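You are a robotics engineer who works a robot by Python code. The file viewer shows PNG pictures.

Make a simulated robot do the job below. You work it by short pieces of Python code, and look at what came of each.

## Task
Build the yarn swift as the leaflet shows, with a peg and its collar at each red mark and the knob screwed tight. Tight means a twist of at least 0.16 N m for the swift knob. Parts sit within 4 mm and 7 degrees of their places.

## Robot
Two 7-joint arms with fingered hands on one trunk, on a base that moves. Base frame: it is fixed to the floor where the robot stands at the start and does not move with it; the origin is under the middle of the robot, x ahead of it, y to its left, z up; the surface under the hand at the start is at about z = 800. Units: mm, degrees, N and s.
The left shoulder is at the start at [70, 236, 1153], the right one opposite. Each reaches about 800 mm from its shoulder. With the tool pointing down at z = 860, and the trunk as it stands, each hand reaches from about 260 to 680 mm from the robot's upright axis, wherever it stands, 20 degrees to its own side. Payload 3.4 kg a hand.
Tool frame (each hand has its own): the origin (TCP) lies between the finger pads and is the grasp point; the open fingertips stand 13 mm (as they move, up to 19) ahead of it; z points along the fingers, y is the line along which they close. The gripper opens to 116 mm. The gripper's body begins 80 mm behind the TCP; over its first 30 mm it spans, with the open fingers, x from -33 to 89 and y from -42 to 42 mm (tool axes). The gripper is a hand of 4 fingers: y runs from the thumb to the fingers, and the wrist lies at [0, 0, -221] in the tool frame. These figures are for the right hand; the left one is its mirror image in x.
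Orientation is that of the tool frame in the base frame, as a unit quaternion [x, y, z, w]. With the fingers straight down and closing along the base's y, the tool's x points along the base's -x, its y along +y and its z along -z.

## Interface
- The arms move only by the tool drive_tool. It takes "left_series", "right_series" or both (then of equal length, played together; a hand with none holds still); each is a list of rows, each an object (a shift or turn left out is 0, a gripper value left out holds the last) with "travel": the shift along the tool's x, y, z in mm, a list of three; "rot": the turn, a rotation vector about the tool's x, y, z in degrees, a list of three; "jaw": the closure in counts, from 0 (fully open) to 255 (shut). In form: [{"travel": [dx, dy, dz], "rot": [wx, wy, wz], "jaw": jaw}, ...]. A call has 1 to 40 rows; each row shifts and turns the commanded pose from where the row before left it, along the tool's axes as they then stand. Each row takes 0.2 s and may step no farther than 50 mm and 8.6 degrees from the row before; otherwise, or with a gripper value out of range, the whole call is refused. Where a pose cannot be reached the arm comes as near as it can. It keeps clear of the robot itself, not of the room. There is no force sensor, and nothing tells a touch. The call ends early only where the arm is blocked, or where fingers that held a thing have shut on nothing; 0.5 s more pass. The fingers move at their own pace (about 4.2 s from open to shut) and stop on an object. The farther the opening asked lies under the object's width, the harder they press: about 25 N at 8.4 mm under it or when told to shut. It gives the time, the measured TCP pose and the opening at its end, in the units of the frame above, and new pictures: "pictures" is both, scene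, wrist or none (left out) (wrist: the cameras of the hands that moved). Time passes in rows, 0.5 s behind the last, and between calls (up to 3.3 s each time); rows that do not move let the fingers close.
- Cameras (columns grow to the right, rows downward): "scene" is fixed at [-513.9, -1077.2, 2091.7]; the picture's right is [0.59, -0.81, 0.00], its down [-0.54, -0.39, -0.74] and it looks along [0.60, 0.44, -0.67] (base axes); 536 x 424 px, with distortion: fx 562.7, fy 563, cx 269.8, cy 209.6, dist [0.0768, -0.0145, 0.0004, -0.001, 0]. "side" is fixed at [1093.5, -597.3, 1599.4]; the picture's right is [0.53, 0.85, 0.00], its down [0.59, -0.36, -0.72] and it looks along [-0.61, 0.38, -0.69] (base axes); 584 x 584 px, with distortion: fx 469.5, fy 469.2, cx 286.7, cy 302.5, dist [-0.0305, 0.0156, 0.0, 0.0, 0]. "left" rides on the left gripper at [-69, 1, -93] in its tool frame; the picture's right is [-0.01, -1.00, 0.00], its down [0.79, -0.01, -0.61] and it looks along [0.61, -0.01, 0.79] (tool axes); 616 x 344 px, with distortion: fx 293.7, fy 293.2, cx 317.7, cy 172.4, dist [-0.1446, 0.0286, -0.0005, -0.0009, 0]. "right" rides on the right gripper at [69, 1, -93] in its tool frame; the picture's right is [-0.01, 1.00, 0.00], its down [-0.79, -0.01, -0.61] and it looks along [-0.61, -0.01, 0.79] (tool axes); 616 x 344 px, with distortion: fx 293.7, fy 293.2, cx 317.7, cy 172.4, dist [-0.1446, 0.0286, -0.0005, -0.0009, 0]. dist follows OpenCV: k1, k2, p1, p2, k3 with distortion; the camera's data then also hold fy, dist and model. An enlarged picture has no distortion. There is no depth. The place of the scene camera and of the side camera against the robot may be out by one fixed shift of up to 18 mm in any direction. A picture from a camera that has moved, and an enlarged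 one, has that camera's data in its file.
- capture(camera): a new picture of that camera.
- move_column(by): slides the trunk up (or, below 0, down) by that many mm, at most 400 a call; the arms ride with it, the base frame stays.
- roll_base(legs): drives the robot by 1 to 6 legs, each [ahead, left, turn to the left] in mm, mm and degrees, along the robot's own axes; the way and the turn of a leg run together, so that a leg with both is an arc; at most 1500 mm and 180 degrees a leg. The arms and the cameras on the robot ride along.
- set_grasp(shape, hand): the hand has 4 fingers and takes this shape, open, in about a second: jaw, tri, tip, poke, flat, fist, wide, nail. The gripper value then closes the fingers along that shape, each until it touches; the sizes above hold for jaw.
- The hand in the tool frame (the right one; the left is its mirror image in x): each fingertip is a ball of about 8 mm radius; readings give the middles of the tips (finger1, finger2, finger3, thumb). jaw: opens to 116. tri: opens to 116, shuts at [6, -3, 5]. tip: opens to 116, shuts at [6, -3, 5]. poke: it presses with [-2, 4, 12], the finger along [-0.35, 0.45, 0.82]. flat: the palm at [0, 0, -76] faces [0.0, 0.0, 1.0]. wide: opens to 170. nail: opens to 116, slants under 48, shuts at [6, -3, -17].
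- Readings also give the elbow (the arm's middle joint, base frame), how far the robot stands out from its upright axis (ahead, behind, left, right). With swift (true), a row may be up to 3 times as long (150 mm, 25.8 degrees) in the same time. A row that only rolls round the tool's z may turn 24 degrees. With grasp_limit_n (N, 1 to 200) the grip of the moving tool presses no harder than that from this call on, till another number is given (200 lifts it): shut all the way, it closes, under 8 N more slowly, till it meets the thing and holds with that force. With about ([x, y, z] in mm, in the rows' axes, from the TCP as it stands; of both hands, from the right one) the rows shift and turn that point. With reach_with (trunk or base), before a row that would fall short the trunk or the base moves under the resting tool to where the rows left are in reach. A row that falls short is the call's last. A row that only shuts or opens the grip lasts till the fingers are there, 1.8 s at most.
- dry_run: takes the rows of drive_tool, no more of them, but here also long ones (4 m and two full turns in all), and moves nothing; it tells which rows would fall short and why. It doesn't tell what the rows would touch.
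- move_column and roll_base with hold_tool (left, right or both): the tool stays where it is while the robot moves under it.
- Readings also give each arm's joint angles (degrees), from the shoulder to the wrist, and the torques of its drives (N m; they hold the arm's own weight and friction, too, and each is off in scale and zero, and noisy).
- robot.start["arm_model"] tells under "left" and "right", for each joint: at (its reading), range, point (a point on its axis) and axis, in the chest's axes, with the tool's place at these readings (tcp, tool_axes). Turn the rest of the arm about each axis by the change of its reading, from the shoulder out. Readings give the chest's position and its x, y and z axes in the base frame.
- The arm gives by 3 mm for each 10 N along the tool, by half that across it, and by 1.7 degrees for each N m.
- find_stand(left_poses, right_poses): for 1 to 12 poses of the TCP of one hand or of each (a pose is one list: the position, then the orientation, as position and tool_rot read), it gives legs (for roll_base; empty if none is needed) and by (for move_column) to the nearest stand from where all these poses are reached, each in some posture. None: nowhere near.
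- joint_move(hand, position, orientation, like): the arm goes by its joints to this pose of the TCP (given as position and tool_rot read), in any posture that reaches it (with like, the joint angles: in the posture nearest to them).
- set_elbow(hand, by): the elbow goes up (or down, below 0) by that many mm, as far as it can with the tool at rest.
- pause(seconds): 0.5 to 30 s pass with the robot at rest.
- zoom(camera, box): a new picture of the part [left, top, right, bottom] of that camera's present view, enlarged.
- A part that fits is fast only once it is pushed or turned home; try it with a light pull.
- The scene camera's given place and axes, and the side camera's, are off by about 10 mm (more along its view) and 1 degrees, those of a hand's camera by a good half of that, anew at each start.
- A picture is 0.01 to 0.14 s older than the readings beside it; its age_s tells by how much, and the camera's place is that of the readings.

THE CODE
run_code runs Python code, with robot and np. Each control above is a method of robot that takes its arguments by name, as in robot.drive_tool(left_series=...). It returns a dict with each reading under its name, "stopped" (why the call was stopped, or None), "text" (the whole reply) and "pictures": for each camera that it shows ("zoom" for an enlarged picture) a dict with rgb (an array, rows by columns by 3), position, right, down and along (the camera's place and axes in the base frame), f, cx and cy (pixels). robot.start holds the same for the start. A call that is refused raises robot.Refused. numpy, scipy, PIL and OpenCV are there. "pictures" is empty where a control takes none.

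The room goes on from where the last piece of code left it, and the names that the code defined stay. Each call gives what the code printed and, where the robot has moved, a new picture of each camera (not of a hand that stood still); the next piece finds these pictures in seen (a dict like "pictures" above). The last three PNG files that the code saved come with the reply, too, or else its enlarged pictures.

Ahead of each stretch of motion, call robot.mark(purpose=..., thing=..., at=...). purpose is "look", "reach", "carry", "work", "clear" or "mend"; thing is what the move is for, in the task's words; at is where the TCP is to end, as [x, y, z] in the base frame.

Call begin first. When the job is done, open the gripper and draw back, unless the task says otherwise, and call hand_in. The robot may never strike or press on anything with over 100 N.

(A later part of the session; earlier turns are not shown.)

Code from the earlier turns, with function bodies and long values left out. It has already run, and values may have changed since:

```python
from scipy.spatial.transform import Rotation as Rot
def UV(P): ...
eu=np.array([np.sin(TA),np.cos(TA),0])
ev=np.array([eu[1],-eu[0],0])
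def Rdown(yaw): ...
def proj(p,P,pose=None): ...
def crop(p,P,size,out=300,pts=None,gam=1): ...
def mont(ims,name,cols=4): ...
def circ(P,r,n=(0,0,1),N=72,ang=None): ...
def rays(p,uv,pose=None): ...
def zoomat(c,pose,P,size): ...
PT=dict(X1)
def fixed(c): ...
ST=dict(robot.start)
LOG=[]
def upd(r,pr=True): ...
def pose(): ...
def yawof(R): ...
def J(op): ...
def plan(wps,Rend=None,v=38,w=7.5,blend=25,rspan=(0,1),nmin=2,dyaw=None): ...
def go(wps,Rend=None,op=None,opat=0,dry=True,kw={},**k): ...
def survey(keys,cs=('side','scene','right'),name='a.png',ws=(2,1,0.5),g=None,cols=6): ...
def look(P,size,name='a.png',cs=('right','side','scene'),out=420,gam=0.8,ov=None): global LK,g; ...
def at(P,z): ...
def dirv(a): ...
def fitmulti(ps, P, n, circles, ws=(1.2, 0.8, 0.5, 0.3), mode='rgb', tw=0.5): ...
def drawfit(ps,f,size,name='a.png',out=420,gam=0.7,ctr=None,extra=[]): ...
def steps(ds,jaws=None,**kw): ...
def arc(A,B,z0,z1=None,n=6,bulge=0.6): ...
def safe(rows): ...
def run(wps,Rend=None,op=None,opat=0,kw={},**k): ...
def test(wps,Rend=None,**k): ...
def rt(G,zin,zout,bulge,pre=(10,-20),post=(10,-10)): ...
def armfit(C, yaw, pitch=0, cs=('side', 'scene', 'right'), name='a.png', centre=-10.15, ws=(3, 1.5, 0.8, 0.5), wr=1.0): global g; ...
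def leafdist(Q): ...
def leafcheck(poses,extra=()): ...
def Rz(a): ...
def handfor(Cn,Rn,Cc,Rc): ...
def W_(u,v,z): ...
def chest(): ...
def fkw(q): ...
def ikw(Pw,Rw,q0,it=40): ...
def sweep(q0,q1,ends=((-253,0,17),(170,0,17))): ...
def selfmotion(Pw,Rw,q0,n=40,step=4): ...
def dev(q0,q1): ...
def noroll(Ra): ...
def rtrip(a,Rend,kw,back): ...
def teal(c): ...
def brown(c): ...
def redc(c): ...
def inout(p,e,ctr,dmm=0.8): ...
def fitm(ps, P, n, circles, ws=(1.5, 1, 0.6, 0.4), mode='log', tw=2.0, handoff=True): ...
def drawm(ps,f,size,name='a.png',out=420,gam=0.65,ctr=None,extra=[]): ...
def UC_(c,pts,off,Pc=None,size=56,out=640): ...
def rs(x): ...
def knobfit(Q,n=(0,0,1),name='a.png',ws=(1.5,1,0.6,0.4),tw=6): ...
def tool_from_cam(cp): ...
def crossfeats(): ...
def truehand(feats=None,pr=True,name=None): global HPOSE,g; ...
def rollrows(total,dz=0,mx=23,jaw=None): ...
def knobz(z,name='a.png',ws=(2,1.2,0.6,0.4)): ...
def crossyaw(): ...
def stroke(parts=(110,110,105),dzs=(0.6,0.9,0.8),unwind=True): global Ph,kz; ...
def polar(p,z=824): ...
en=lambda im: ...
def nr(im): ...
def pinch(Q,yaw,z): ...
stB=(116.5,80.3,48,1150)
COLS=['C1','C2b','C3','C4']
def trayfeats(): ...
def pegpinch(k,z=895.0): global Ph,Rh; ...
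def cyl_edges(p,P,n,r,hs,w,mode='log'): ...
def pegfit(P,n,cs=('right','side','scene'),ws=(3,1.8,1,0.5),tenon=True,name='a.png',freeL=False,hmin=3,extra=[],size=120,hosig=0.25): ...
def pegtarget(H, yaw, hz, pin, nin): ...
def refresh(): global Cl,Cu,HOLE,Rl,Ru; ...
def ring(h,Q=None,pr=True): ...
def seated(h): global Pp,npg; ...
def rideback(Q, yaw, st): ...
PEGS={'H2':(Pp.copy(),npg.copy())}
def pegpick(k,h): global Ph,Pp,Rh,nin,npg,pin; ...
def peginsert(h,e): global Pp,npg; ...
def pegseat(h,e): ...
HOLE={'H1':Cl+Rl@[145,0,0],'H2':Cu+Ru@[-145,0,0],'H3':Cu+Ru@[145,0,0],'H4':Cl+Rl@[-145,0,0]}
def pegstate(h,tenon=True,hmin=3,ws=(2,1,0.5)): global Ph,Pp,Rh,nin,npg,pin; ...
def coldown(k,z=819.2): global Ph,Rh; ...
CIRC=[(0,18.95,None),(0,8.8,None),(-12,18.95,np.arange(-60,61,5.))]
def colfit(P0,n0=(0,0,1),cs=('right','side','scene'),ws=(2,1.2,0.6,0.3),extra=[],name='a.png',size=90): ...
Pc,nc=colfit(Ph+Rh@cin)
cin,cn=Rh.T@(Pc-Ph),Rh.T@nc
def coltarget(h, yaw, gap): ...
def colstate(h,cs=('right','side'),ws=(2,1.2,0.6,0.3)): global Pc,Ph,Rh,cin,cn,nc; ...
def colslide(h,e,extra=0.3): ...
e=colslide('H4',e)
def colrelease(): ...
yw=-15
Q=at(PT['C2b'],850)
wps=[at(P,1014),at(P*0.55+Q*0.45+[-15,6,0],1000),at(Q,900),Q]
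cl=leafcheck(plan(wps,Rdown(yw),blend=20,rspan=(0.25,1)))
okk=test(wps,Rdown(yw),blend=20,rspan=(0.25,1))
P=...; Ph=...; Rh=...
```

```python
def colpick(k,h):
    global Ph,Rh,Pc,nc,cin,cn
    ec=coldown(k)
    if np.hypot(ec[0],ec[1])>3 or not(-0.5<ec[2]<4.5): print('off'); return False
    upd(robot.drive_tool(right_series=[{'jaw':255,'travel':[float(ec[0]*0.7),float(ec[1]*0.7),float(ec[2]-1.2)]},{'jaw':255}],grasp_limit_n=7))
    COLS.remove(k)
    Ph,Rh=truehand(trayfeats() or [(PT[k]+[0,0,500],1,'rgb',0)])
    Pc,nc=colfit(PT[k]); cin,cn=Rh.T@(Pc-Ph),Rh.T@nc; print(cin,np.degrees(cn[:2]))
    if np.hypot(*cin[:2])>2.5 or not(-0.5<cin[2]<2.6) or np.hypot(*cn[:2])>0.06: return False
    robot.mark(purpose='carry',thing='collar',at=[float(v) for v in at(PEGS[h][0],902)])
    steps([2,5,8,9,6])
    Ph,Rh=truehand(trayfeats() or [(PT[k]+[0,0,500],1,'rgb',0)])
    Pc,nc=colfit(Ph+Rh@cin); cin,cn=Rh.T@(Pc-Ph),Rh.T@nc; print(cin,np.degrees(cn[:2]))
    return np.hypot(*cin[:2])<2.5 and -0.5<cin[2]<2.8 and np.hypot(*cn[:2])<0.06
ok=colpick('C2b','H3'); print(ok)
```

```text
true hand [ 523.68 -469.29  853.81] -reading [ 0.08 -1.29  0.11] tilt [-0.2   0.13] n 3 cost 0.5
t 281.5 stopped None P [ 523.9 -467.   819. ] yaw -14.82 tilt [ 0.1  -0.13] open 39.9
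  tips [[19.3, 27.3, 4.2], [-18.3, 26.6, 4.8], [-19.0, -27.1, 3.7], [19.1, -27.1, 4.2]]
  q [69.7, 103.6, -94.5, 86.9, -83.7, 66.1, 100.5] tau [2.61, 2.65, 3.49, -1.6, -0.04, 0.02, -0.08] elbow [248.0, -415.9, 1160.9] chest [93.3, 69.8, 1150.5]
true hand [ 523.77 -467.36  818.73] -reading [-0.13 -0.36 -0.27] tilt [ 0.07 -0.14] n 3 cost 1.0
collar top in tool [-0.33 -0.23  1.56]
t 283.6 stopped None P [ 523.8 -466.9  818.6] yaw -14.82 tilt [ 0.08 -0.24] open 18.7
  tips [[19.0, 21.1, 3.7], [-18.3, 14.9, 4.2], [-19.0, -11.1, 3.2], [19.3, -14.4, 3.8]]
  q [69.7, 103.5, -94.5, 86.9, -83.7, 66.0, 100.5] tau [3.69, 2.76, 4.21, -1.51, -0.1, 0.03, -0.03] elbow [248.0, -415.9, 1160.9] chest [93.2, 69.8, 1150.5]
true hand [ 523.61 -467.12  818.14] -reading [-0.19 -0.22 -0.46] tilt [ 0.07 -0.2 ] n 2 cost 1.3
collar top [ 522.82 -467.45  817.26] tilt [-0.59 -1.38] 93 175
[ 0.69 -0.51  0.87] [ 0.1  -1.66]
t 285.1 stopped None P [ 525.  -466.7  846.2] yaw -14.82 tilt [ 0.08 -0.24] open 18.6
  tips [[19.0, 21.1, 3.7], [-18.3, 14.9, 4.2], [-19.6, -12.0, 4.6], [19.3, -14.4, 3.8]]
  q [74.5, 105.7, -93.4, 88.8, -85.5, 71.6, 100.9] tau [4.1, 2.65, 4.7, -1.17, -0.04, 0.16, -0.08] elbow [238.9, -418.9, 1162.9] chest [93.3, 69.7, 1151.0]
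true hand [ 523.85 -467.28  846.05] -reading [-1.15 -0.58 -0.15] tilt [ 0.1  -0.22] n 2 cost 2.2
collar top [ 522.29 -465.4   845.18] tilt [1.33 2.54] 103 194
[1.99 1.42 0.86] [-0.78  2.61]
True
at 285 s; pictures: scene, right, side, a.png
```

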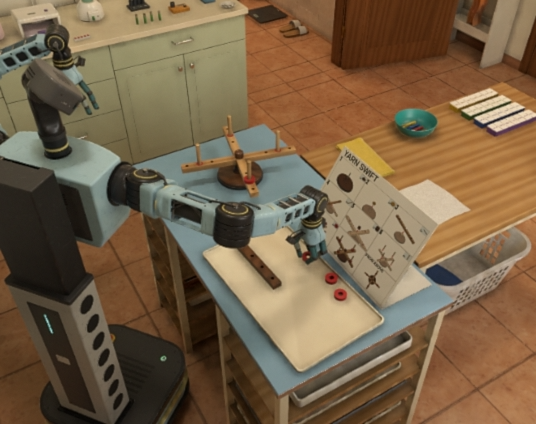

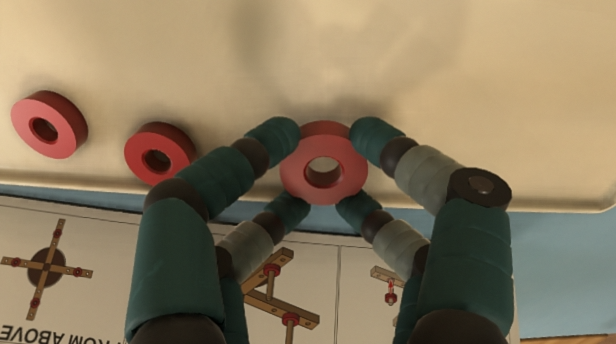

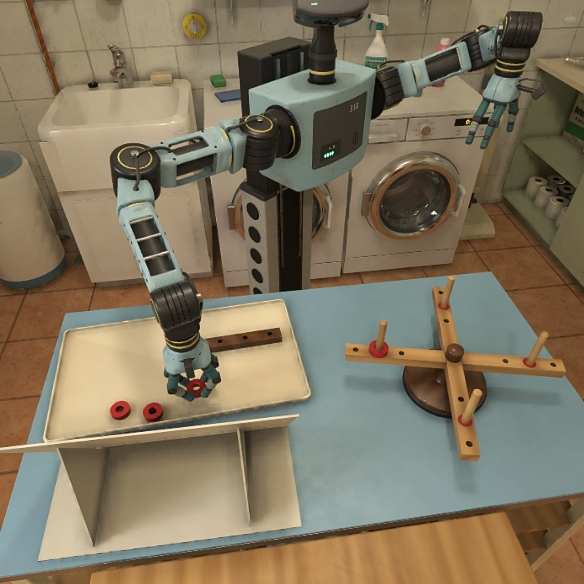

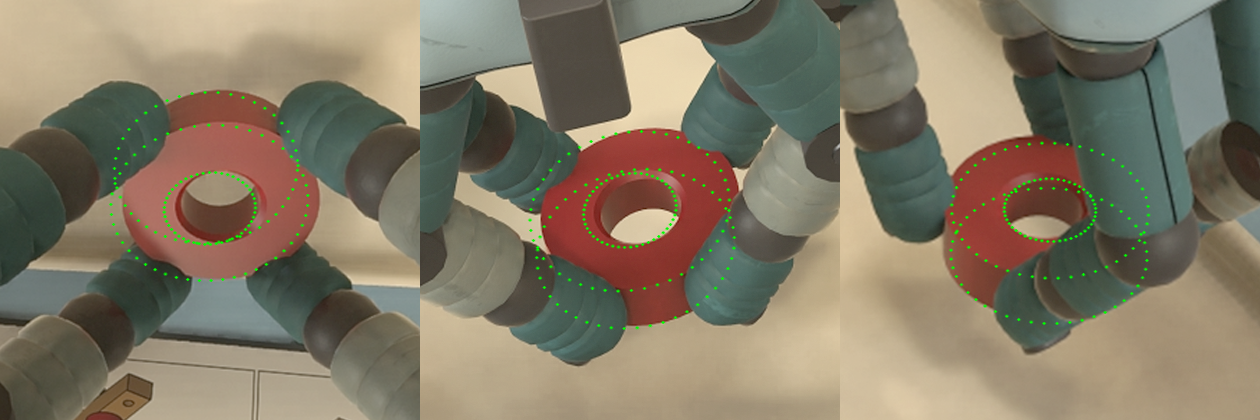

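```python
Pc,nc=colfit(Ph+Rh@[2,3.5,1],ws=(3,2,1.2,0.6,0.3)); cin,cn=Rh.T@(Pc-Ph),Rh.T@nc; print(cin,np.degrees(cn[:2]))
Pt,Rt=coltarget('H3',36,5); P,R=pose(); print(Pt)
wps=[at(P+[-8,25,0],925),[535,-230,1008],at(Pt,1008),Pt]
ps_=plan(wps,Rt,blend=30); leafcheck(ps_); test(wps,Rt,blend=30)
for p_,r_ in ps_: print(p_, np.linalg.norm((p_-PEGS['H4'][0])[:2]))
```

```text
collar top [ 522.47 -463.41  845.09] tilt [0.24 0.11] 308 367
[2.33 3.39 0.94] [-0.36 -0.02]
[646.06  72.39 990.33]
leaflet clearance 65
19 every row is in reach
[ 523.83 -463.05  857.69] 363.2995617002442
[ 521.21 -454.85  883.55] 356.84940787375206
[ 518.39 -439.49  917.7 ] 344.10963871618713
[ 519.84 -408.26  938.11] 315.58214883901894
[ 522.83 -373.13  951.88] 283.47703275370924
[ 525.82 -338.    965.66] 252.21572139294582
[ 528.8  -302.87  979.43] 222.1547179841163
[ 531.79 -267.74  993.21] 193.8532277610101
[ 536.51 -232.11 1004.82] 166.53338023577666
[ 547.44 -196.13 1008.  ] 137.4488463755071
[ 560.49 -160.6  1008.  ] 111.56715254646322
[ 573.54 -125.07 1008.  ] 94.17076757889356
[ 586.59  -89.53 1008.  ] 90.30446936433626
[ 599.64  -54.   1008.  ] 101.52596066846584
[ 612.69  -18.47 1008.  ] 123.79823897713386
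[ 625.74   17.07 1008.  ] 152.3494241529267
[ 638.79   52.6  1007.75] 184.27993489867612
[646.04  72.35 999.41] 202.91370053573965
[646.06  72.39 990.33] 202.94946776734506
at 285 s; pictures: scene, side, a.png
```

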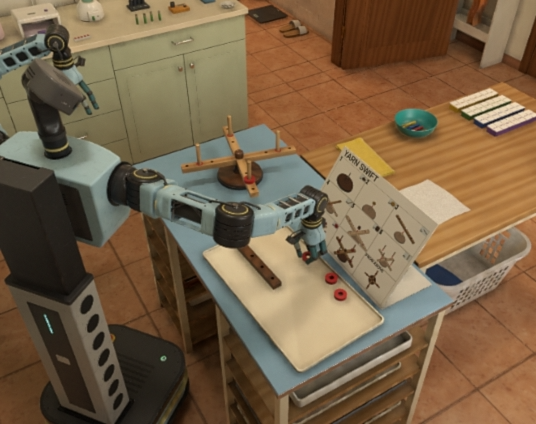

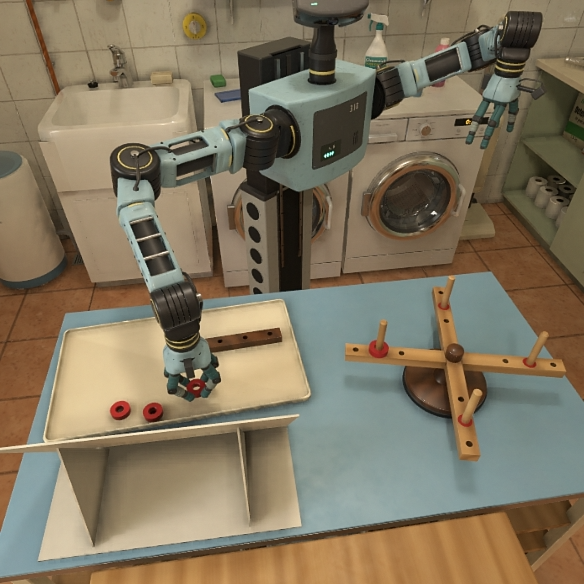

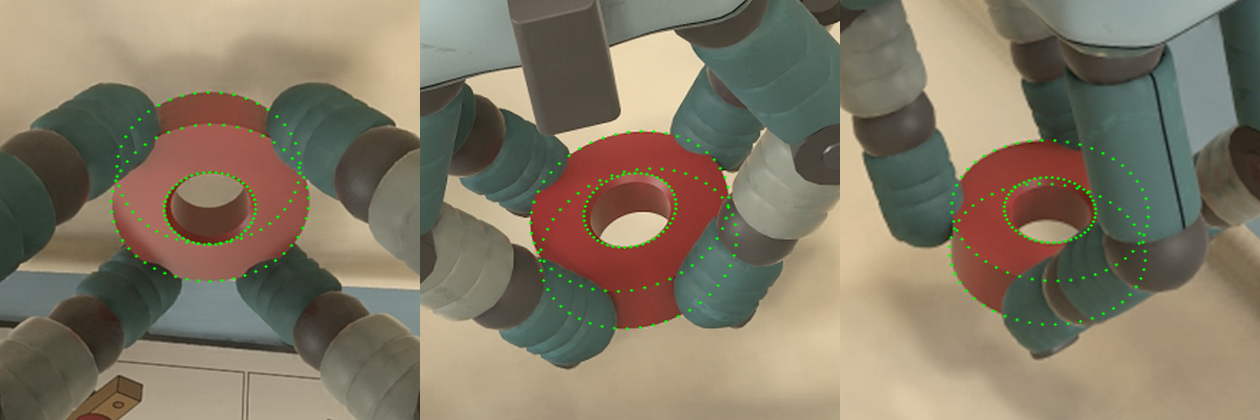

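```python
run(wps,Rt,blend=30)
e=colstate('H3')
```

```text
19 rows ok
t 289.6 stopped None P [647.5  76.4 992.1] yaw 35.75 tilt [0.18 0.18] open 18.6
  tips [[19.2, 20.4, 3.4], [-19.2, 16.2, 3.0], [-19.6, -12.0, 4.6], [19.3, -14.4, 3.8]]
  q [91.4, 27.9, -79.6, 78.2, -91.3, 100.7, 118.2] tau [18.96, 0.24, 4.64, -0.43, -0.08, 0.05, -0.02] elbow [487.0, -180.8, 1158.7] chest [94.3, 70.9, 1145.6]
true hand [647.54  74.33 992.55] -reading [ 0.04 -2.07  0.45] tilt [0.03 0.15] n 7 cost 9.3
collar top [644.18  75.82 991.44] tilt [ 1.18 -0.84] 195 238
  underside - peg top [1.75 2.23 7.07] in hand [1.86 3.17 1.12] [-0.58 -1.26]
at 290 s; pictures: scene, right, side, a.png
```

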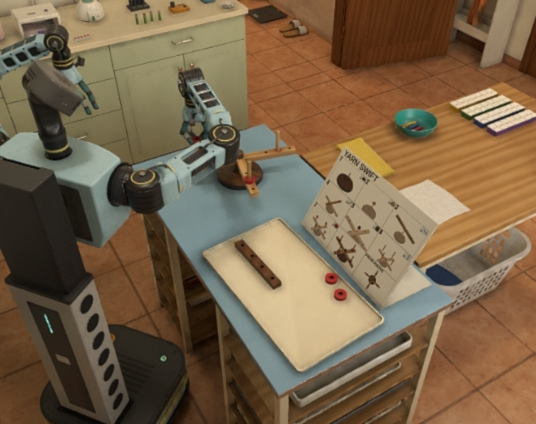

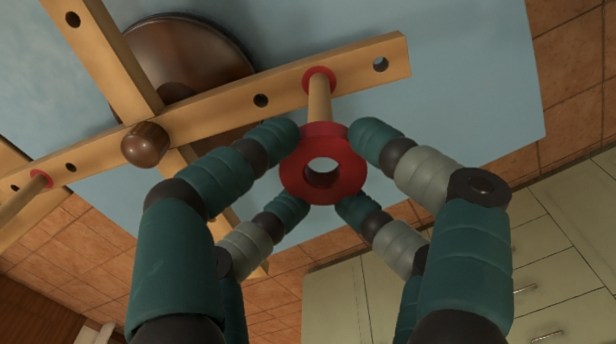

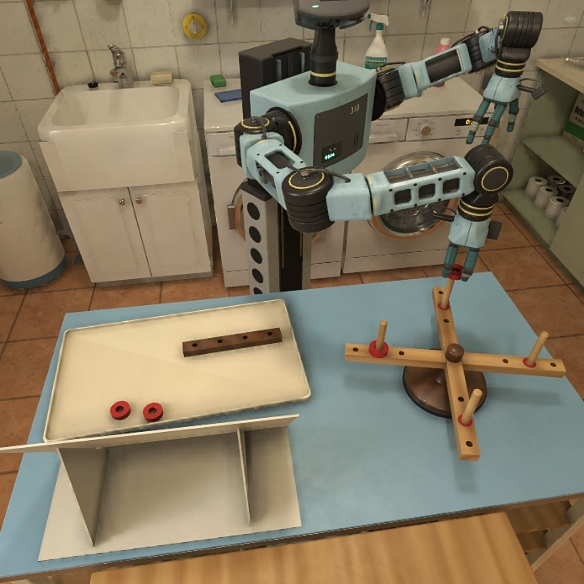

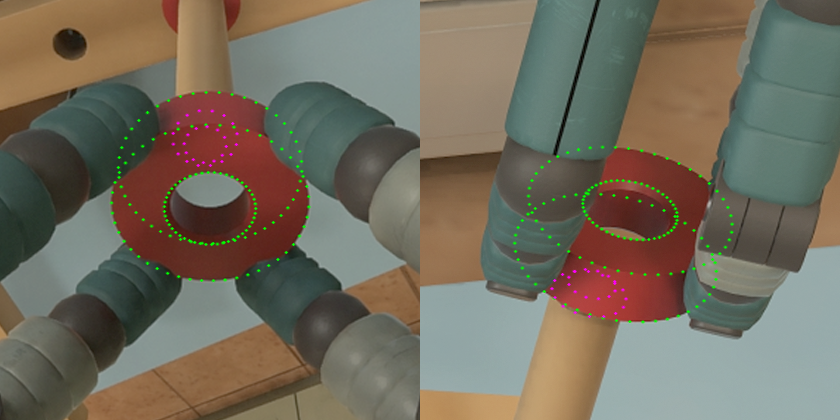

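```python
def colthread(h,e):
    z0=cin[2]
    steps([[-e[0]*0.5,-e[1]*0.5,-2],[-e[0]*0.25,-e[1]*0.25,-(e[2]-2)],-3,-4,-5,-5])
    e=colstate(h)
    if e[2]<-12 and abs(cin[2]-z0)<2 and np.hypot(*e[:2])<3:
        e=colslide(h,e,extra=-0.3); return e,True
    return e,False
e,ok=colthread('H3',e); print(ok)
```

```text
t 292.1 stopped None P [647.1  71.  967. ] yaw 35.64 tilt [0.26 0.32] open 18.6
  tips [[19.2, 20.4, 3.4], [-19.2, 16.2, 3.0], [-19.6, -12.0, 4.6], [19.3, -14.4, 3.8]]
  q [88.9, 29.7, -80.5, 80.7, -92.7, 98.1, 118.6] tau [18.64, -0.49, 4.32, -0.42, -0.12, -0.03, -0.07] elbow [485.6, -190.6, 1145.0] chest [94.3, 70.8, 1145.6]
true hand [645.83  69.95 967.52] -reading [-1.27 -1.05  0.52] tilt [0.28 0.28] n 7 cost 13.2
collar top [642.37  71.34 966.34] tilt [ 0.6  -1.24] 183 220
  underside - peg top [  0.06  -2.16 -18.03] in hand [2.01 3.15 1.17] [-0.15 -1.29]
t 294.4 stopped None P [645.1  71.6 900.4] yaw 35.64 tilt [0.26 0.32] open 18.1
  tips [[19.2, 20.4, 3.4], [-19.0, 17.0, 3.4], [-19.6, -12.0, 4.6], [19.3, -14.4, 3.8]]
  q [82.8, 30.0, -83.6, 81.0, -96.9, 91.3, 118.6] tau [18.46, -0.41, 4.5, -0.21, -0.08, 0.05, -0.01] elbow [484.2, -193.9, 1117.9] chest [94.2, 70.8, 1145.6]
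true hand [645.76  71.34 901.36] -reading [ 0.66 -0.26  0.96] tilt [0.31 0.35] n 2 cost 1.6
collar top [642.13  73.07 900.23] tilt [ 0.82 -0.81] 161 211
  underside - peg top [ -0.22  -0.52 -84.14] in hand [1.95 3.52 1.12] [-0.65 -1.03]
True
at 294 s; pictures: scene, right, side, a.png
```

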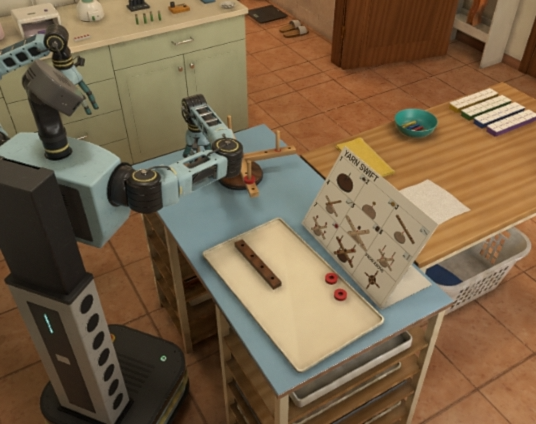

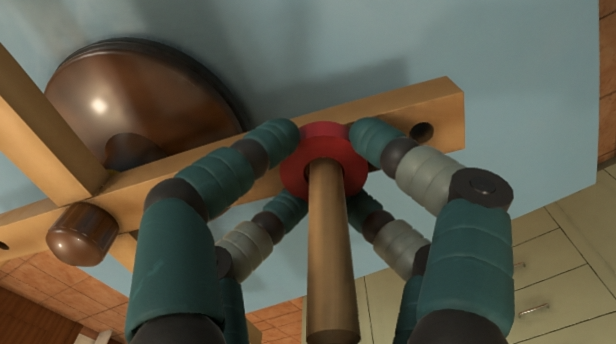

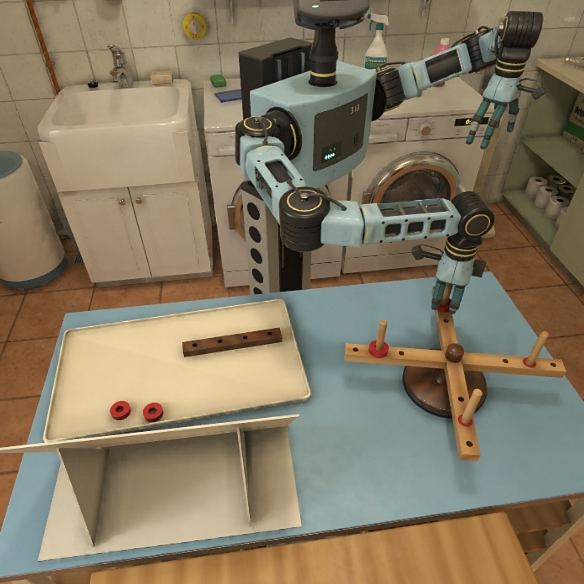

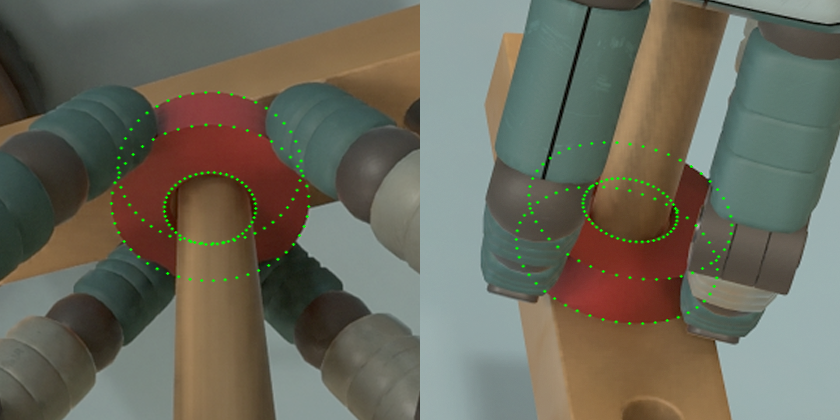

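```python
ims=[]
yw=-24;Rg=Rdown(yw)
for k in ('C3','C4'):
  for c in ('scene','side'):
    p=zoomat(c,fixed(c),PT[k],150)
    ov=[(proj(p,circ(at(PT[k]+Rg@[sx*19,sy*27,0],805.2),8,N=20)),(0,255,0)) for sx in (1,-1) for sy in (1,-1)]
    u,v,_=UV(PT[k])
    ov+=[(proj(p,np.array([W_(u+45,vv,805.2) for vv in range(700,750,5)])),(255,0,255))]
    ims.append(crop(p,PT[k],140,560,ov))
mont(ims,'a.png',2)
sv=survey(['C3','C4'],cs=('side','scene'),name=None)
```

```text
side C3 [-0.08  0.05  0.  ] r 18.99 n 72 
side C4 [-0.06  0.03  0.  ] r 18.99 n 72 
scene C3 [-0.06  0.06  0.  ] r 18.98 n 72 
scene C4 [-0.04  0.06  0.  ] r 18.97 n 72
at 294 s; pictures: a.png
```

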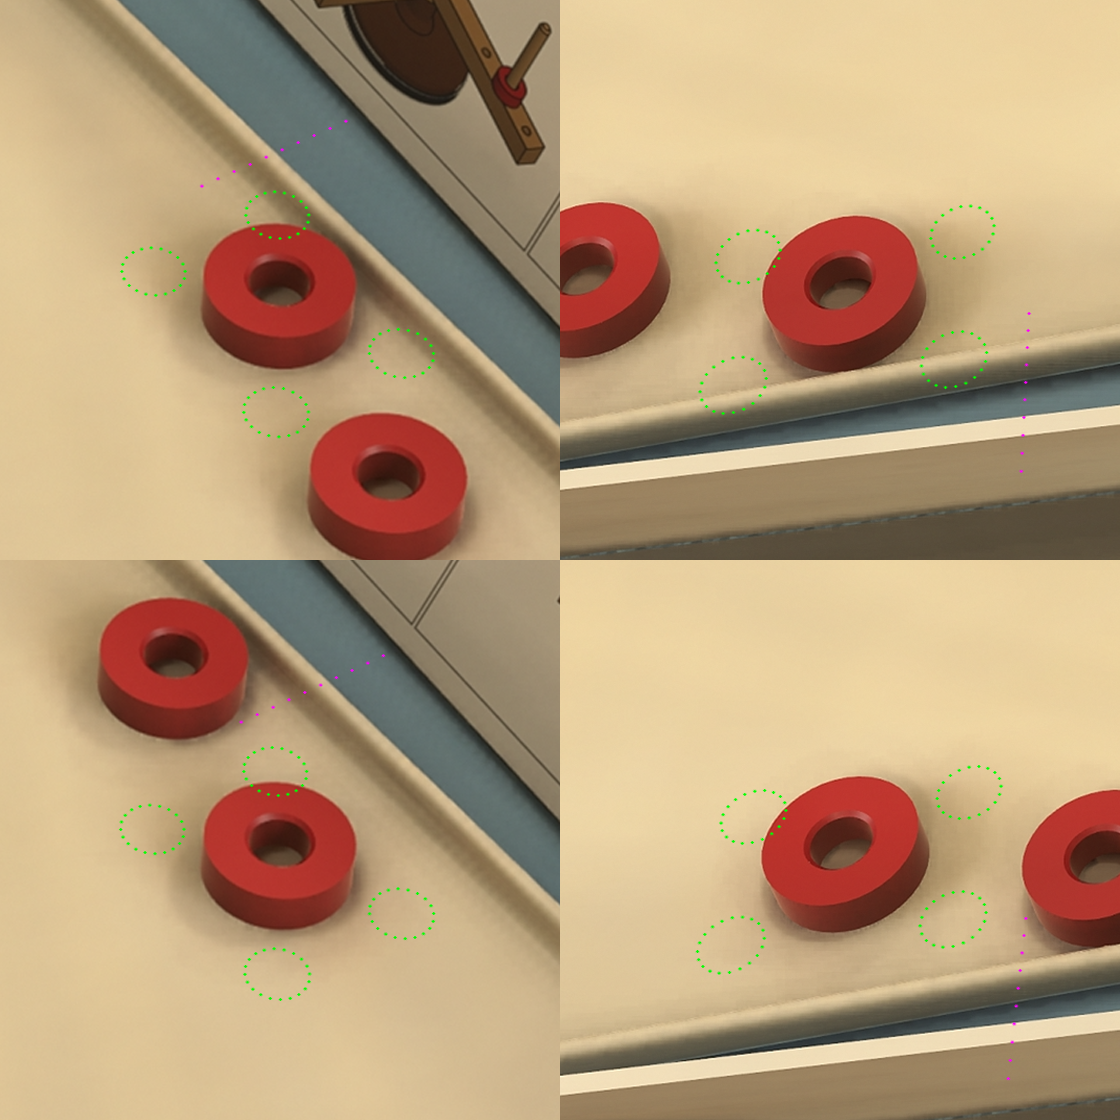

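```python
def cropray(p,Pc_,size,out,xy):
    uv=proj(p,Pc_); d=(np.array(Pc_)-p['pose'][0])@p['pose'][1][:,2]; s=out/(size*p['f']/d)
    q=(np.array(xy,float)-(out-1)/2)/s+uv; return rays(p,q)
pS=zoomat('side',fixed('side'),PT['C3'],150); pC=zoomat('scene',fixed('scene'),PT['C3'],150)
def plane(p,a,b):
    o,d=cropray(p,PT['C3'],140,560,[a,b]); n=np.cross(d[0],d[1]); n/=np.linalg.norm(n)
    if n@np.r_[ev[:2],0]<0: n=-n
    return n,n@o
n1,c1=plane(pS,(0,421),(559,325)); n2,c2=plane(pS,(0,460),(559,363)); n3,c3=plane(pC,(117,0),(559,420))
for du in (-40,0,40):
    u0=UV(PT['C3'])[0]+du
    A=np.array([np.r_[n1,-1],np.r_[n2,1],np.r_[n3,1],np.r_[eu[:2],0,0]]); x=np.linalg.solve(A,[c1,c2,c3,u0]); print(UV(x[:3]),'r',x[3])
print(UV(PT['C3']))
```

```text
[-339.48  721.95  808.96] r 4.577760141465324
[-299.48  719.1   808.67] r 4.571456937271101
[-259.48  716.25  808.37] r 4.565153733076935
[-299.48  691.91  817.18]
at 294 s; pictures: 1895_zoom.png, 1896_zoom.png
```

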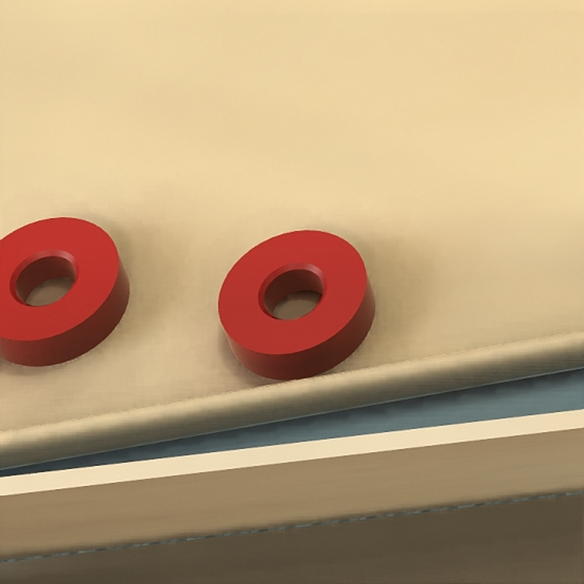

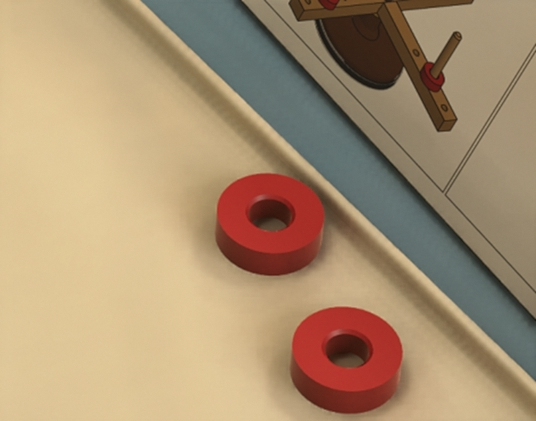

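```python
P,R=pose(); yw=-20
Q=at(PT['C3']-3*dirv(yw),848)
wps=[at(P,1016),[535,-230,1005],at(Q-12*dirv(yw),905),Q]
cl=leafcheck(plan(wps,Rdown(yw),blend=24,rspan=(0.15,1))); okk=test(wps,Rdown(yw),blend=24,rspan=(0.15,1))
if okk and cl>20:
    colrelease(); P,R=pose(); wps[0]=at(P,1016)
    if ST['right_opening']>30:
        robot.mark(purpose='reach',thing='collar',at=[float(v) for v in at(Q,819)])
        run(wps,Rdown(yw),blend=24,rspan=(0.15,1))
        Ph,Rh=truehand(trayfeats())
        colfit(PEGS['H3'][0]+[0,0,12],cs=('side','scene'))
        for h in HOLE: PEGS[h]=pegfit(PEGS[h][0],[0,0,1],cs=('side','scene'),tenon=False,name=None,hmin=20 if h in('H3','H4') else 3)
        look(PT['C3'],120,name='b.png',cs=('right',),out=700,gam=1)
```

```text
leaflet clearance 45
24 every row is in reach
t 296.0 stopped None P [644.3  71.9 903.4] yaw 35.64 tilt [0.26 0.32] open 40.1
  tips [[19.4, 26.5, 4.5], [-19.0, 27.6, 4.1], [-19.6, -27.7, 4.5], [19.4, -28.4, 3.2]]
  q [83.0, 30.0, -83.4, 81.2, -96.7, 91.5, 118.7] tau [19.97, 0.21, 4.56, 0.42, 0.01, 0.14, 0.03] elbow [485.0, -193.0, 1118.7] chest [94.2, 70.8, 1145.6]
24 rows ok
t 302.3 stopped None P [ 511.  -554.8  852.2] yaw -19.70 tilt [-0.04 -0.23] open 40.1
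  tips [[19.4, 26.5, 4.5], [-19.0, 27.6, 4.1], [-19.6, -27.7, 4.5], [19.4, -28.4, 3.2]]
  q [77.5, 102.4, -97.2, 67.9, -80.1, 73.0, 87.3] tau [2.37, 2.55, 3.84, -1.43, -0.12, 0.0, 0.01] elbow [249.1, -414.8, 1159.5] chest [94.1, 69.6, 1153.7]
true hand [ 510.41 -555.26  851.01] -reading [-0.59 -0.46 -1.19] tilt [-0.06 -0.21] n 2 cost 1.2
collar top [642.23  73.14 900.15] tilt [ 0.12 -0.12] 265 280
peg shoulder [846.37  99.5  888.34] tilt [-0.03 -0.09] ho [0. 0. 0.] L 14.5 {'side': 108, 'scene': 88}
peg shoulder [ 871.27 -103.57  888.25] tilt [-0.05  0.01] ho [0. 0. 0.] L 14.5 {'side': 96, 'scene': 96}
peg shoulder [642.24  73.64 888.23] tilt [-0.05  0.12] ho [0. 0. 0.] L 14.5 {'side': 71, 'scene': 74}
peg shoulder [ 667.62 -129.42  888.18] tilt [-0.1   0.11] ho [0. 0. 0.] L 14.5 {'side': 71, 'scene': 67}
at 302 s; pictures: scene, right, side, a.png, b.png
```

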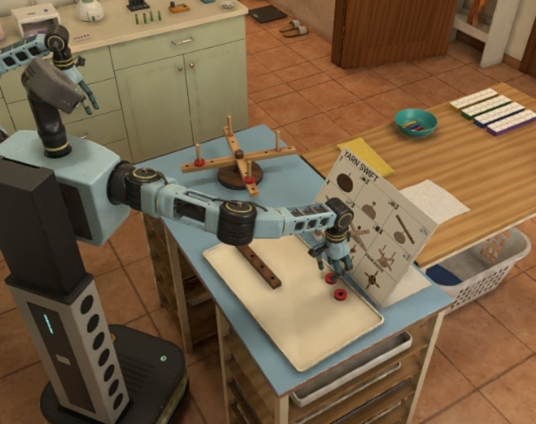

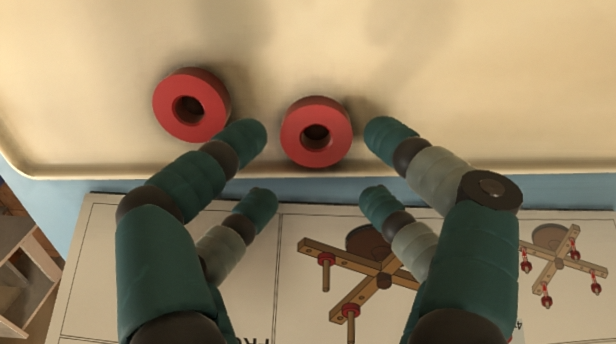

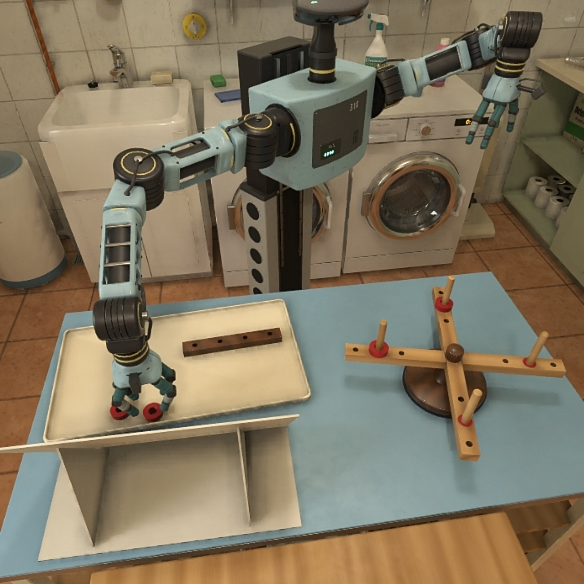

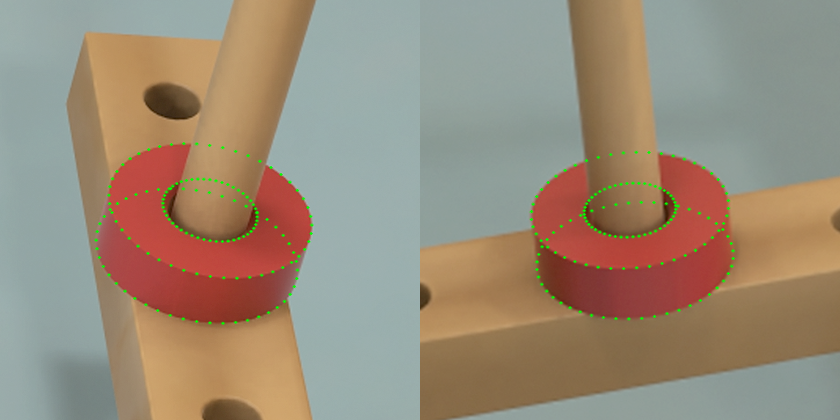

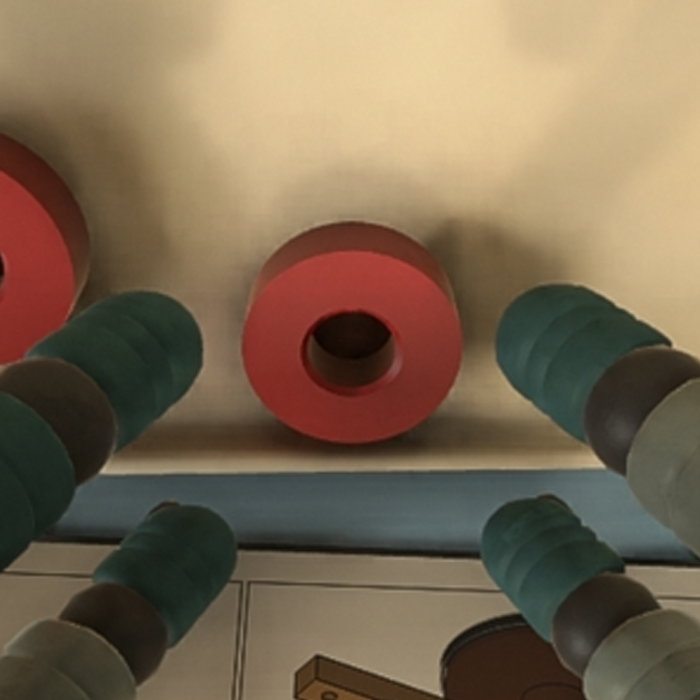

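```python
o,d=cropray(LK['right'],PT['C3'],120,700,[(100,474),(600,469)]); n4=np.cross(d[0],d[1]); n4/=np.linalg.norm(n4); n4*=np.sign(n4@np.r_[ev[:2],0]); c4=n4@o
print(n1,n3,n4)
for r in (2,3,4,4.6):
    for nn,cc in ((n3,c3),(n4,c4)):
        out=[]
        for du in (-27,27):
            x=np.linalg.solve(np.array([n1,nn,dirv(70)]),[c1+r,cc-r,dirv(70)@PT['C3']+du]); dv=(x-PT['C3'])@dirv(-20)
            out+=[dv,x[2],19+np.sqrt((8+r)**2-(814.2-x[2])**2)-dv]
        print(r,np.array(out))
```

```text
[ 0.77 -0.28 -0.57] [ 0.79 -0.28  0.54] [ 0.74 -0.27  0.62]
2 [ 27.23 813.47   1.74  27.16 813.06   1.77]
2 [ 27.08 813.25   1.87  27.27 813.21   1.68]
3 [ 27.2  811.68   2.5   27.13 811.26   2.47]
3 [ 27.13 811.57   2.55  27.32 811.53   2.35]
4 [ 27.18 809.88   3.02  27.11 809.47   2.92]
4 [ 27.18 809.89   3.02  27.37 809.85   2.81]
4.6 [ 27.16 808.81   3.23  27.09 808.4    3.09]
4.6 [ 27.21 808.88   3.21  27.4  808.84   3.  ]
at 302 s; pictures: none, as the robot has not moved
```

```python
G=PT['C3']-3.4*dirv(-20)
P,R=pose(); d=at(G,829)-Ph
go([P+[d[0],d[1],d[2]*0.5],P+d],Rdown(-20),dry=False,v=10,blend=8)
Ph,Rh=truehand(trayfeats()); ec=Rh.T@(PT['C3']-Ph); print('collar top in tool',ec)
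d=at(G,819.0)-Ph
steps([[d[0]*0.7,d[1]*0.7,d[2]*0.35],d[2]*0.4,d[2]*0.25])
Ph,Rh=truehand(trayfeats()); ec=Rh.T@(PT['C3']-Ph); print('collar top in tool',ec)
look(PT['C3'],90);
```

```text
t 303.5 stopped None P [ 507.  -554.   829.2] yaw -20.51 tilt [-0.15 -0.21] open 40.1
  tips [[19.4, 26.5, 4.5], [-19.0, 27.6, 4.1], [-19.6, -27.7, 4.5], [19.4, -28.4, 3.2]]
  q [75.9, 101.4, -100.4, 67.2, -77.7, 68.9, 87.2] tau [2.34, 2.13, 3.5, -1.7, -0.01, -0.02, -0.01] elbow [253.9, -414.4, 1155.7] chest [94.2, 69.6, 1153.7]
true hand [ 506.86 -554.25  829.14] -reading [-0.14 -0.25 -0.06] tilt [-0.18 -0.21] n 2 cost 0.8
collar top in tool [-3.49  0.53 11.94]
t 304.6 stopped None P [ 507.7 -552.2  818.2] yaw -20.51 tilt [-0.15 -0.21] open 40.1
  tips [[19.4, 26.5, 4.5], [-19.0, 27.6, 4.1], [-19.6, -27.7, 4.5], [19.4, -28.4, 3.2]]
  q [75.2, 100.6, -101.9, 66.7, -76.4, 66.9, 87.0] tau [2.4, 2.13, 3.51, -2.11, -0.02, -0.01, -0.07] elbow [258.6, -413.0, 1150.6] chest [94.2, 69.6, 1153.7]
true hand [ 506.64 -553.07  818.63] -reading [-1.06 -0.87  0.43] tilt [-0.11 -0.2 ] n 2 cost 1.6
collar top in tool [-4.09 -0.54  1.44]
at 305 s; pictures: scene, right, side, a.png
```

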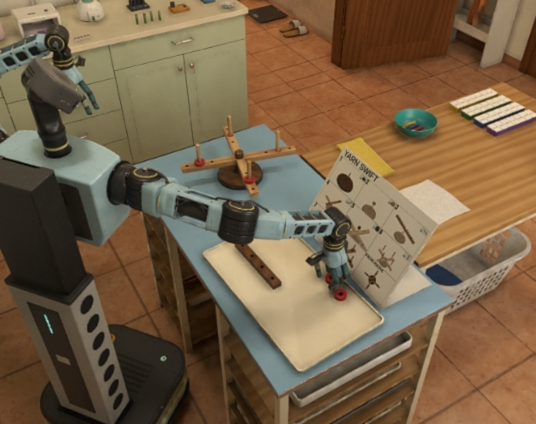

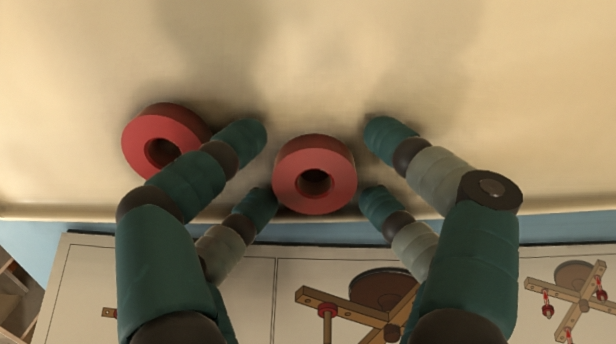

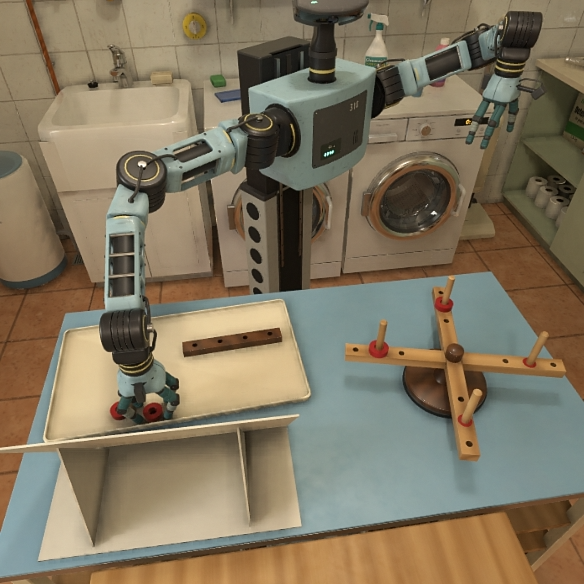

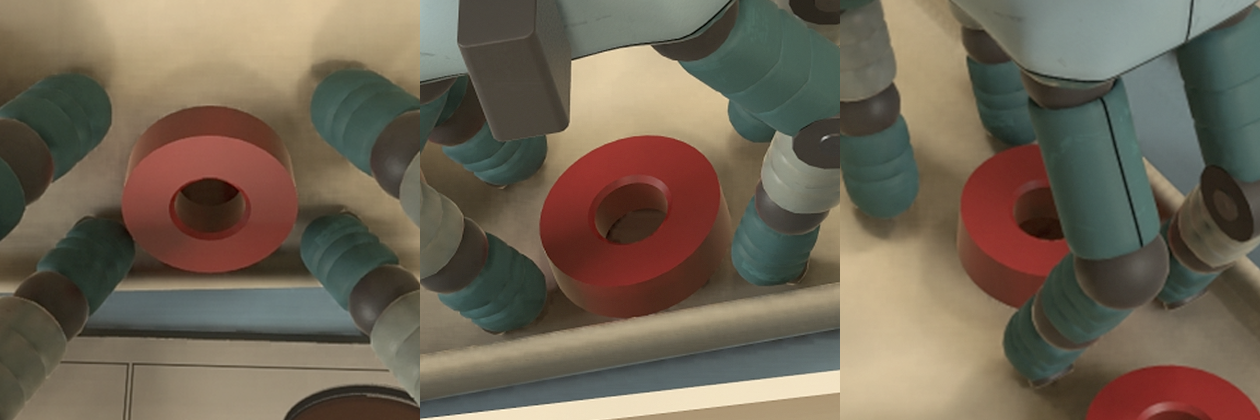

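```python
def colfit2(P0,n0=(0,0,1),cs=('right','side','scene'),extra=[],name='a.png',size=90,span=3):
    ps=[zoomat(c,HPOSE if c=='right' else fixed(c),P0,size) for c in cs];best=None
    for dx,dy in ((0,0),(1,0),(-1,0),(0,1),(0,-1),(1,1),(1,-1),(-1,1),(-1,-1)):
        f=fitmulti(ps,np.array(P0)+[span*dx,span*dy,0],n0,CIRC,ws=(2,1.2,0.6,0.3))
        if best is None or f['k']>best['k']: best=f
    f=best
    if name: drawfit(ps,f,size*0.9,name=name,extra=extra)
    print('collar top',f['P'],'tilt',np.degrees(f['n'][:2]),f['k'],f['N']); return f['P'],f['n']
upd(robot.drive_tool(right_series=[{'jaw':255,'travel':[-0.4,-0.4,0.2]},{'jaw':255}],grasp_limit_n=7))
COLS.remove('C3')
Ph,Rh=truehand(trayfeats())
Pc,nc=colfit2(PT['C3']-1.5*dirv(-20)); cin,cn=Rh.T@(Pc-Ph),Rh.T@nc; print(cin,np.degrees(cn[:2]))
```

```text
t 306.9 stopped None P [ 507.6 -552.5  818.2] yaw -20.15 tilt [-0.25 -0.07] open 18.8
  tips [[18.8, 14.9, 4.5], [-19.5, 19.2, 4.1], [-19.5, -17.3, 4.2], [19.1, -13.2, 2.9]]
  q [75.2, 100.6, -102.0, 66.7, -76.4, 66.9, 87.0] tau [2.86, 2.76, 3.76, -1.59, -0.13, 0.14, -0.01] elbow [258.6, -413.0, 1150.6] chest [94.1, 69.7, 1153.8]
true hand [ 506.63 -553.59  818.22] -reading [-0.97 -1.09  0.02] tilt [-0.14 -0.13] n 1 cost 1.1
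collar top [ 507.83 -553.01  817.46] tilt [ 0.22 -0.63] 291 355
[-0.93  0.96  0.76] [-0.34 -0.7 ]
at 307 s; pictures: scene, right, side, a.png
```

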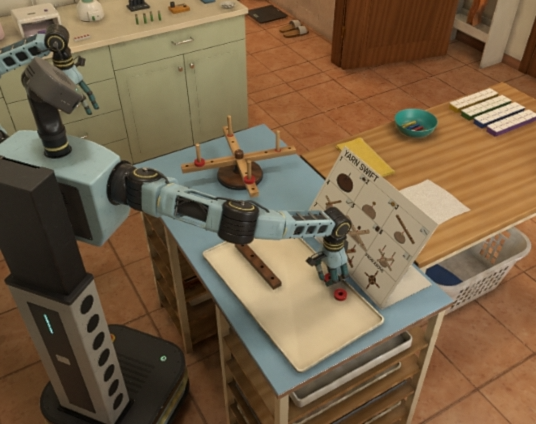

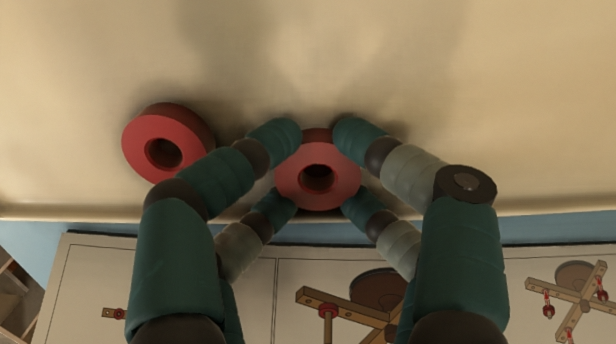

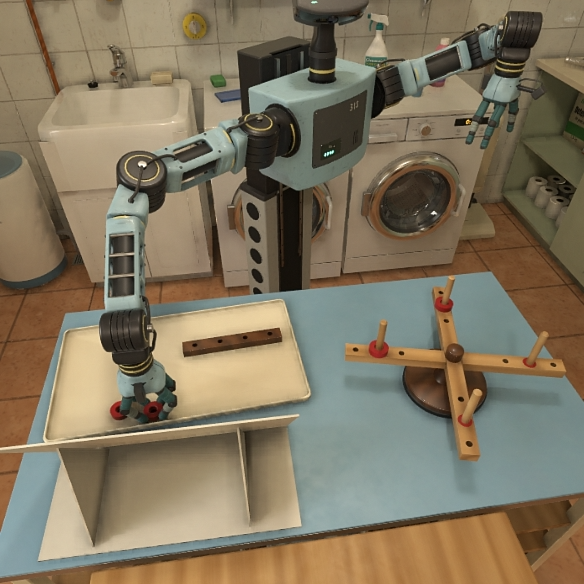

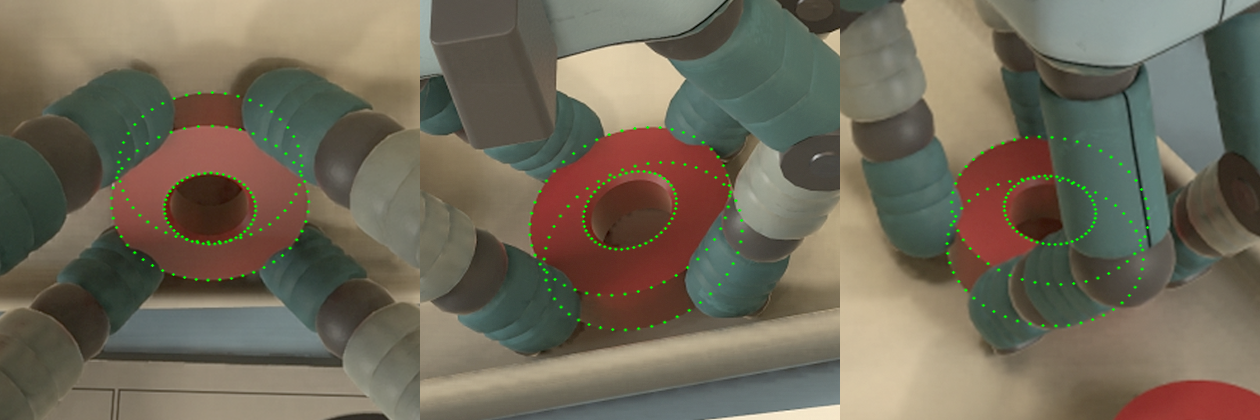

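```python
last=None
for l in LOG:
    p_=np.array(l['right_position']); 
    if 150<l.get('time',l.get('t',0))<235:
        key=(tuple(np.round(p_/25)),round(l['robot x, y, heading'][2]/5))
        if key!=last: print(round(l.get('time',l.get('t',0)),1),p_,round(yawof(Rot.from_quat(l['right_tool_rot']).as_matrix())),l['robot x, y, heading'])
        last=key
def sweep(Q,yaw,st,N=12):
    x,y,h=ST['robot x, y, heading'];out=[]
    for t in np.linspace(0,1,N):
        c=np.array([x+(st[0]-x)*t,y+(st[1]-y)*t,0]);a=(st[2]-h)*t
        out.append((c+Rz(a)@(np.array(Q)-[x,y,0]),Rdown(yaw+a)))
    return out
for Q in ([507,-552,1008],[520,-510,1008],[550,-490,1008]):
    s_=sweep(Q,-22,stB); leafcheck(s_); print(s_[-1][0]); test([at(pose()[0],870),Q],Rdown(-22))
```

```text
leaflet clearance 12
[ 810.77 -200.65 1008.  ]
8 every row is in reach
leaflet clearance 39
[ 797.91 -158.6  1008.  ]
8 every row is in reach
leaflet clearance 40
[ 811.48 -125.2  1008.  ]
8 every row is in reach
at 307 s; pictures: scene, side
```

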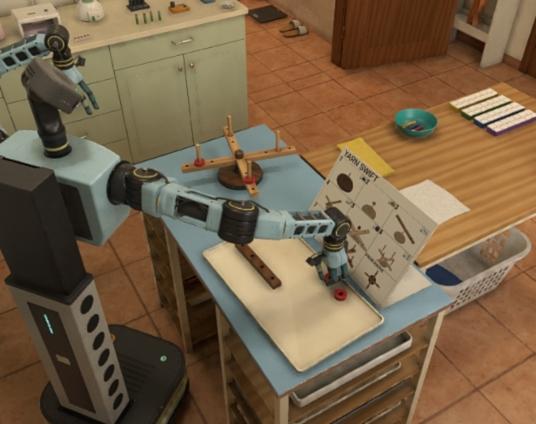

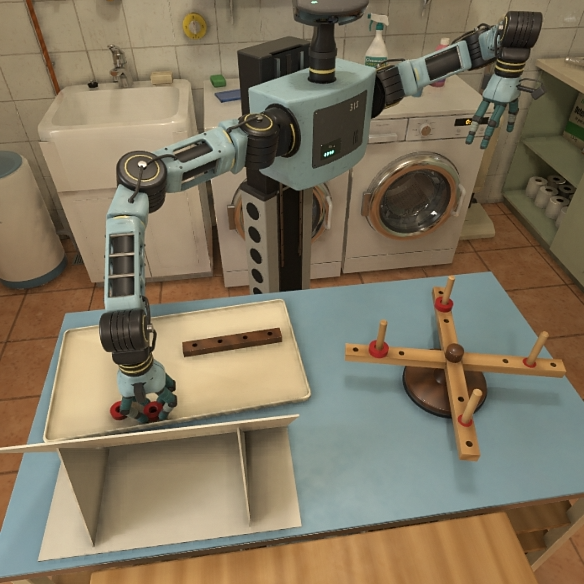

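```python
seen_=set()
for l in LOG:
    p_=np.array(l['right_position'])
    if p_[0]>830 and p_[2]>940:
        key=tuple(np.round(p_/60))
        if key not in seen_: seen_.add(key); print(p_,round(yawof(Rot.from_quat(l['right_tool_rot']).as_matrix())),l['robot x, y, heading'],[v for k,v in l.items() if 'right' in k and 'joint' in k][:1])
robot.mark(purpose='carry',thing='collar',at=[float(v) for v in at(PEGS['H2'][0],902)])
steps([2,5,[-1,0.5,8],[-1,1,9],[-0.5,1,6]])
Ph,Rh=truehand(trayfeats())
Pc,nc=colfit(Ph+Rh@cin); cin,cn=Rh.T@(Pc-Ph),Rh.T@nc; print(cin,np.degrees(cn[:2]))
```

```text
[889.  -97.7 980.1] 22 [122.0, 79.1, 48.1] [[78.2, 76.3, -56.6, 42.2, -107.0, 102.9, 79.6]]
[863.9 104.5 979.7] 22 [119.7, 76.9, 47.6] [[79.7, 59.8, -58.4, 52.0, -106.2, 103.6, 104.8]]
t 308.4 stopped None P [ 504.4 -551.2  848.6] yaw -20.39 tilt [-0.06 -0.34] open 18.2
  tips [[19.3, 13.3, 4.2], [-18.5, 17.5, 4.4], [-19.5, -17.3, 4.2], [19.1, -13.2, 2.9]]
  q [80.0, 104.2, -99.1, 70.5, -81.4, 73.1, 88.9] tau [3.22, 1.96, 4.29, -1.47, -0.05, 0.16, -0.06] elbow [242.6, -417.1, 1154.2] chest [93.9, 70.5, 1153.4]
true hand [ 503.74 -551.36  848.55] -reading [-0.66 -0.16 -0.05] tilt [-0.08 -0.27] n 1 cost 0.0
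collar top [ 505.24 -551.22  847.12] tilt [0.47 0.31] 302 356
[-1.36  0.65  1.42] [-0.35  0.17]
at 308 s; pictures: scene, right, side, a.png
```

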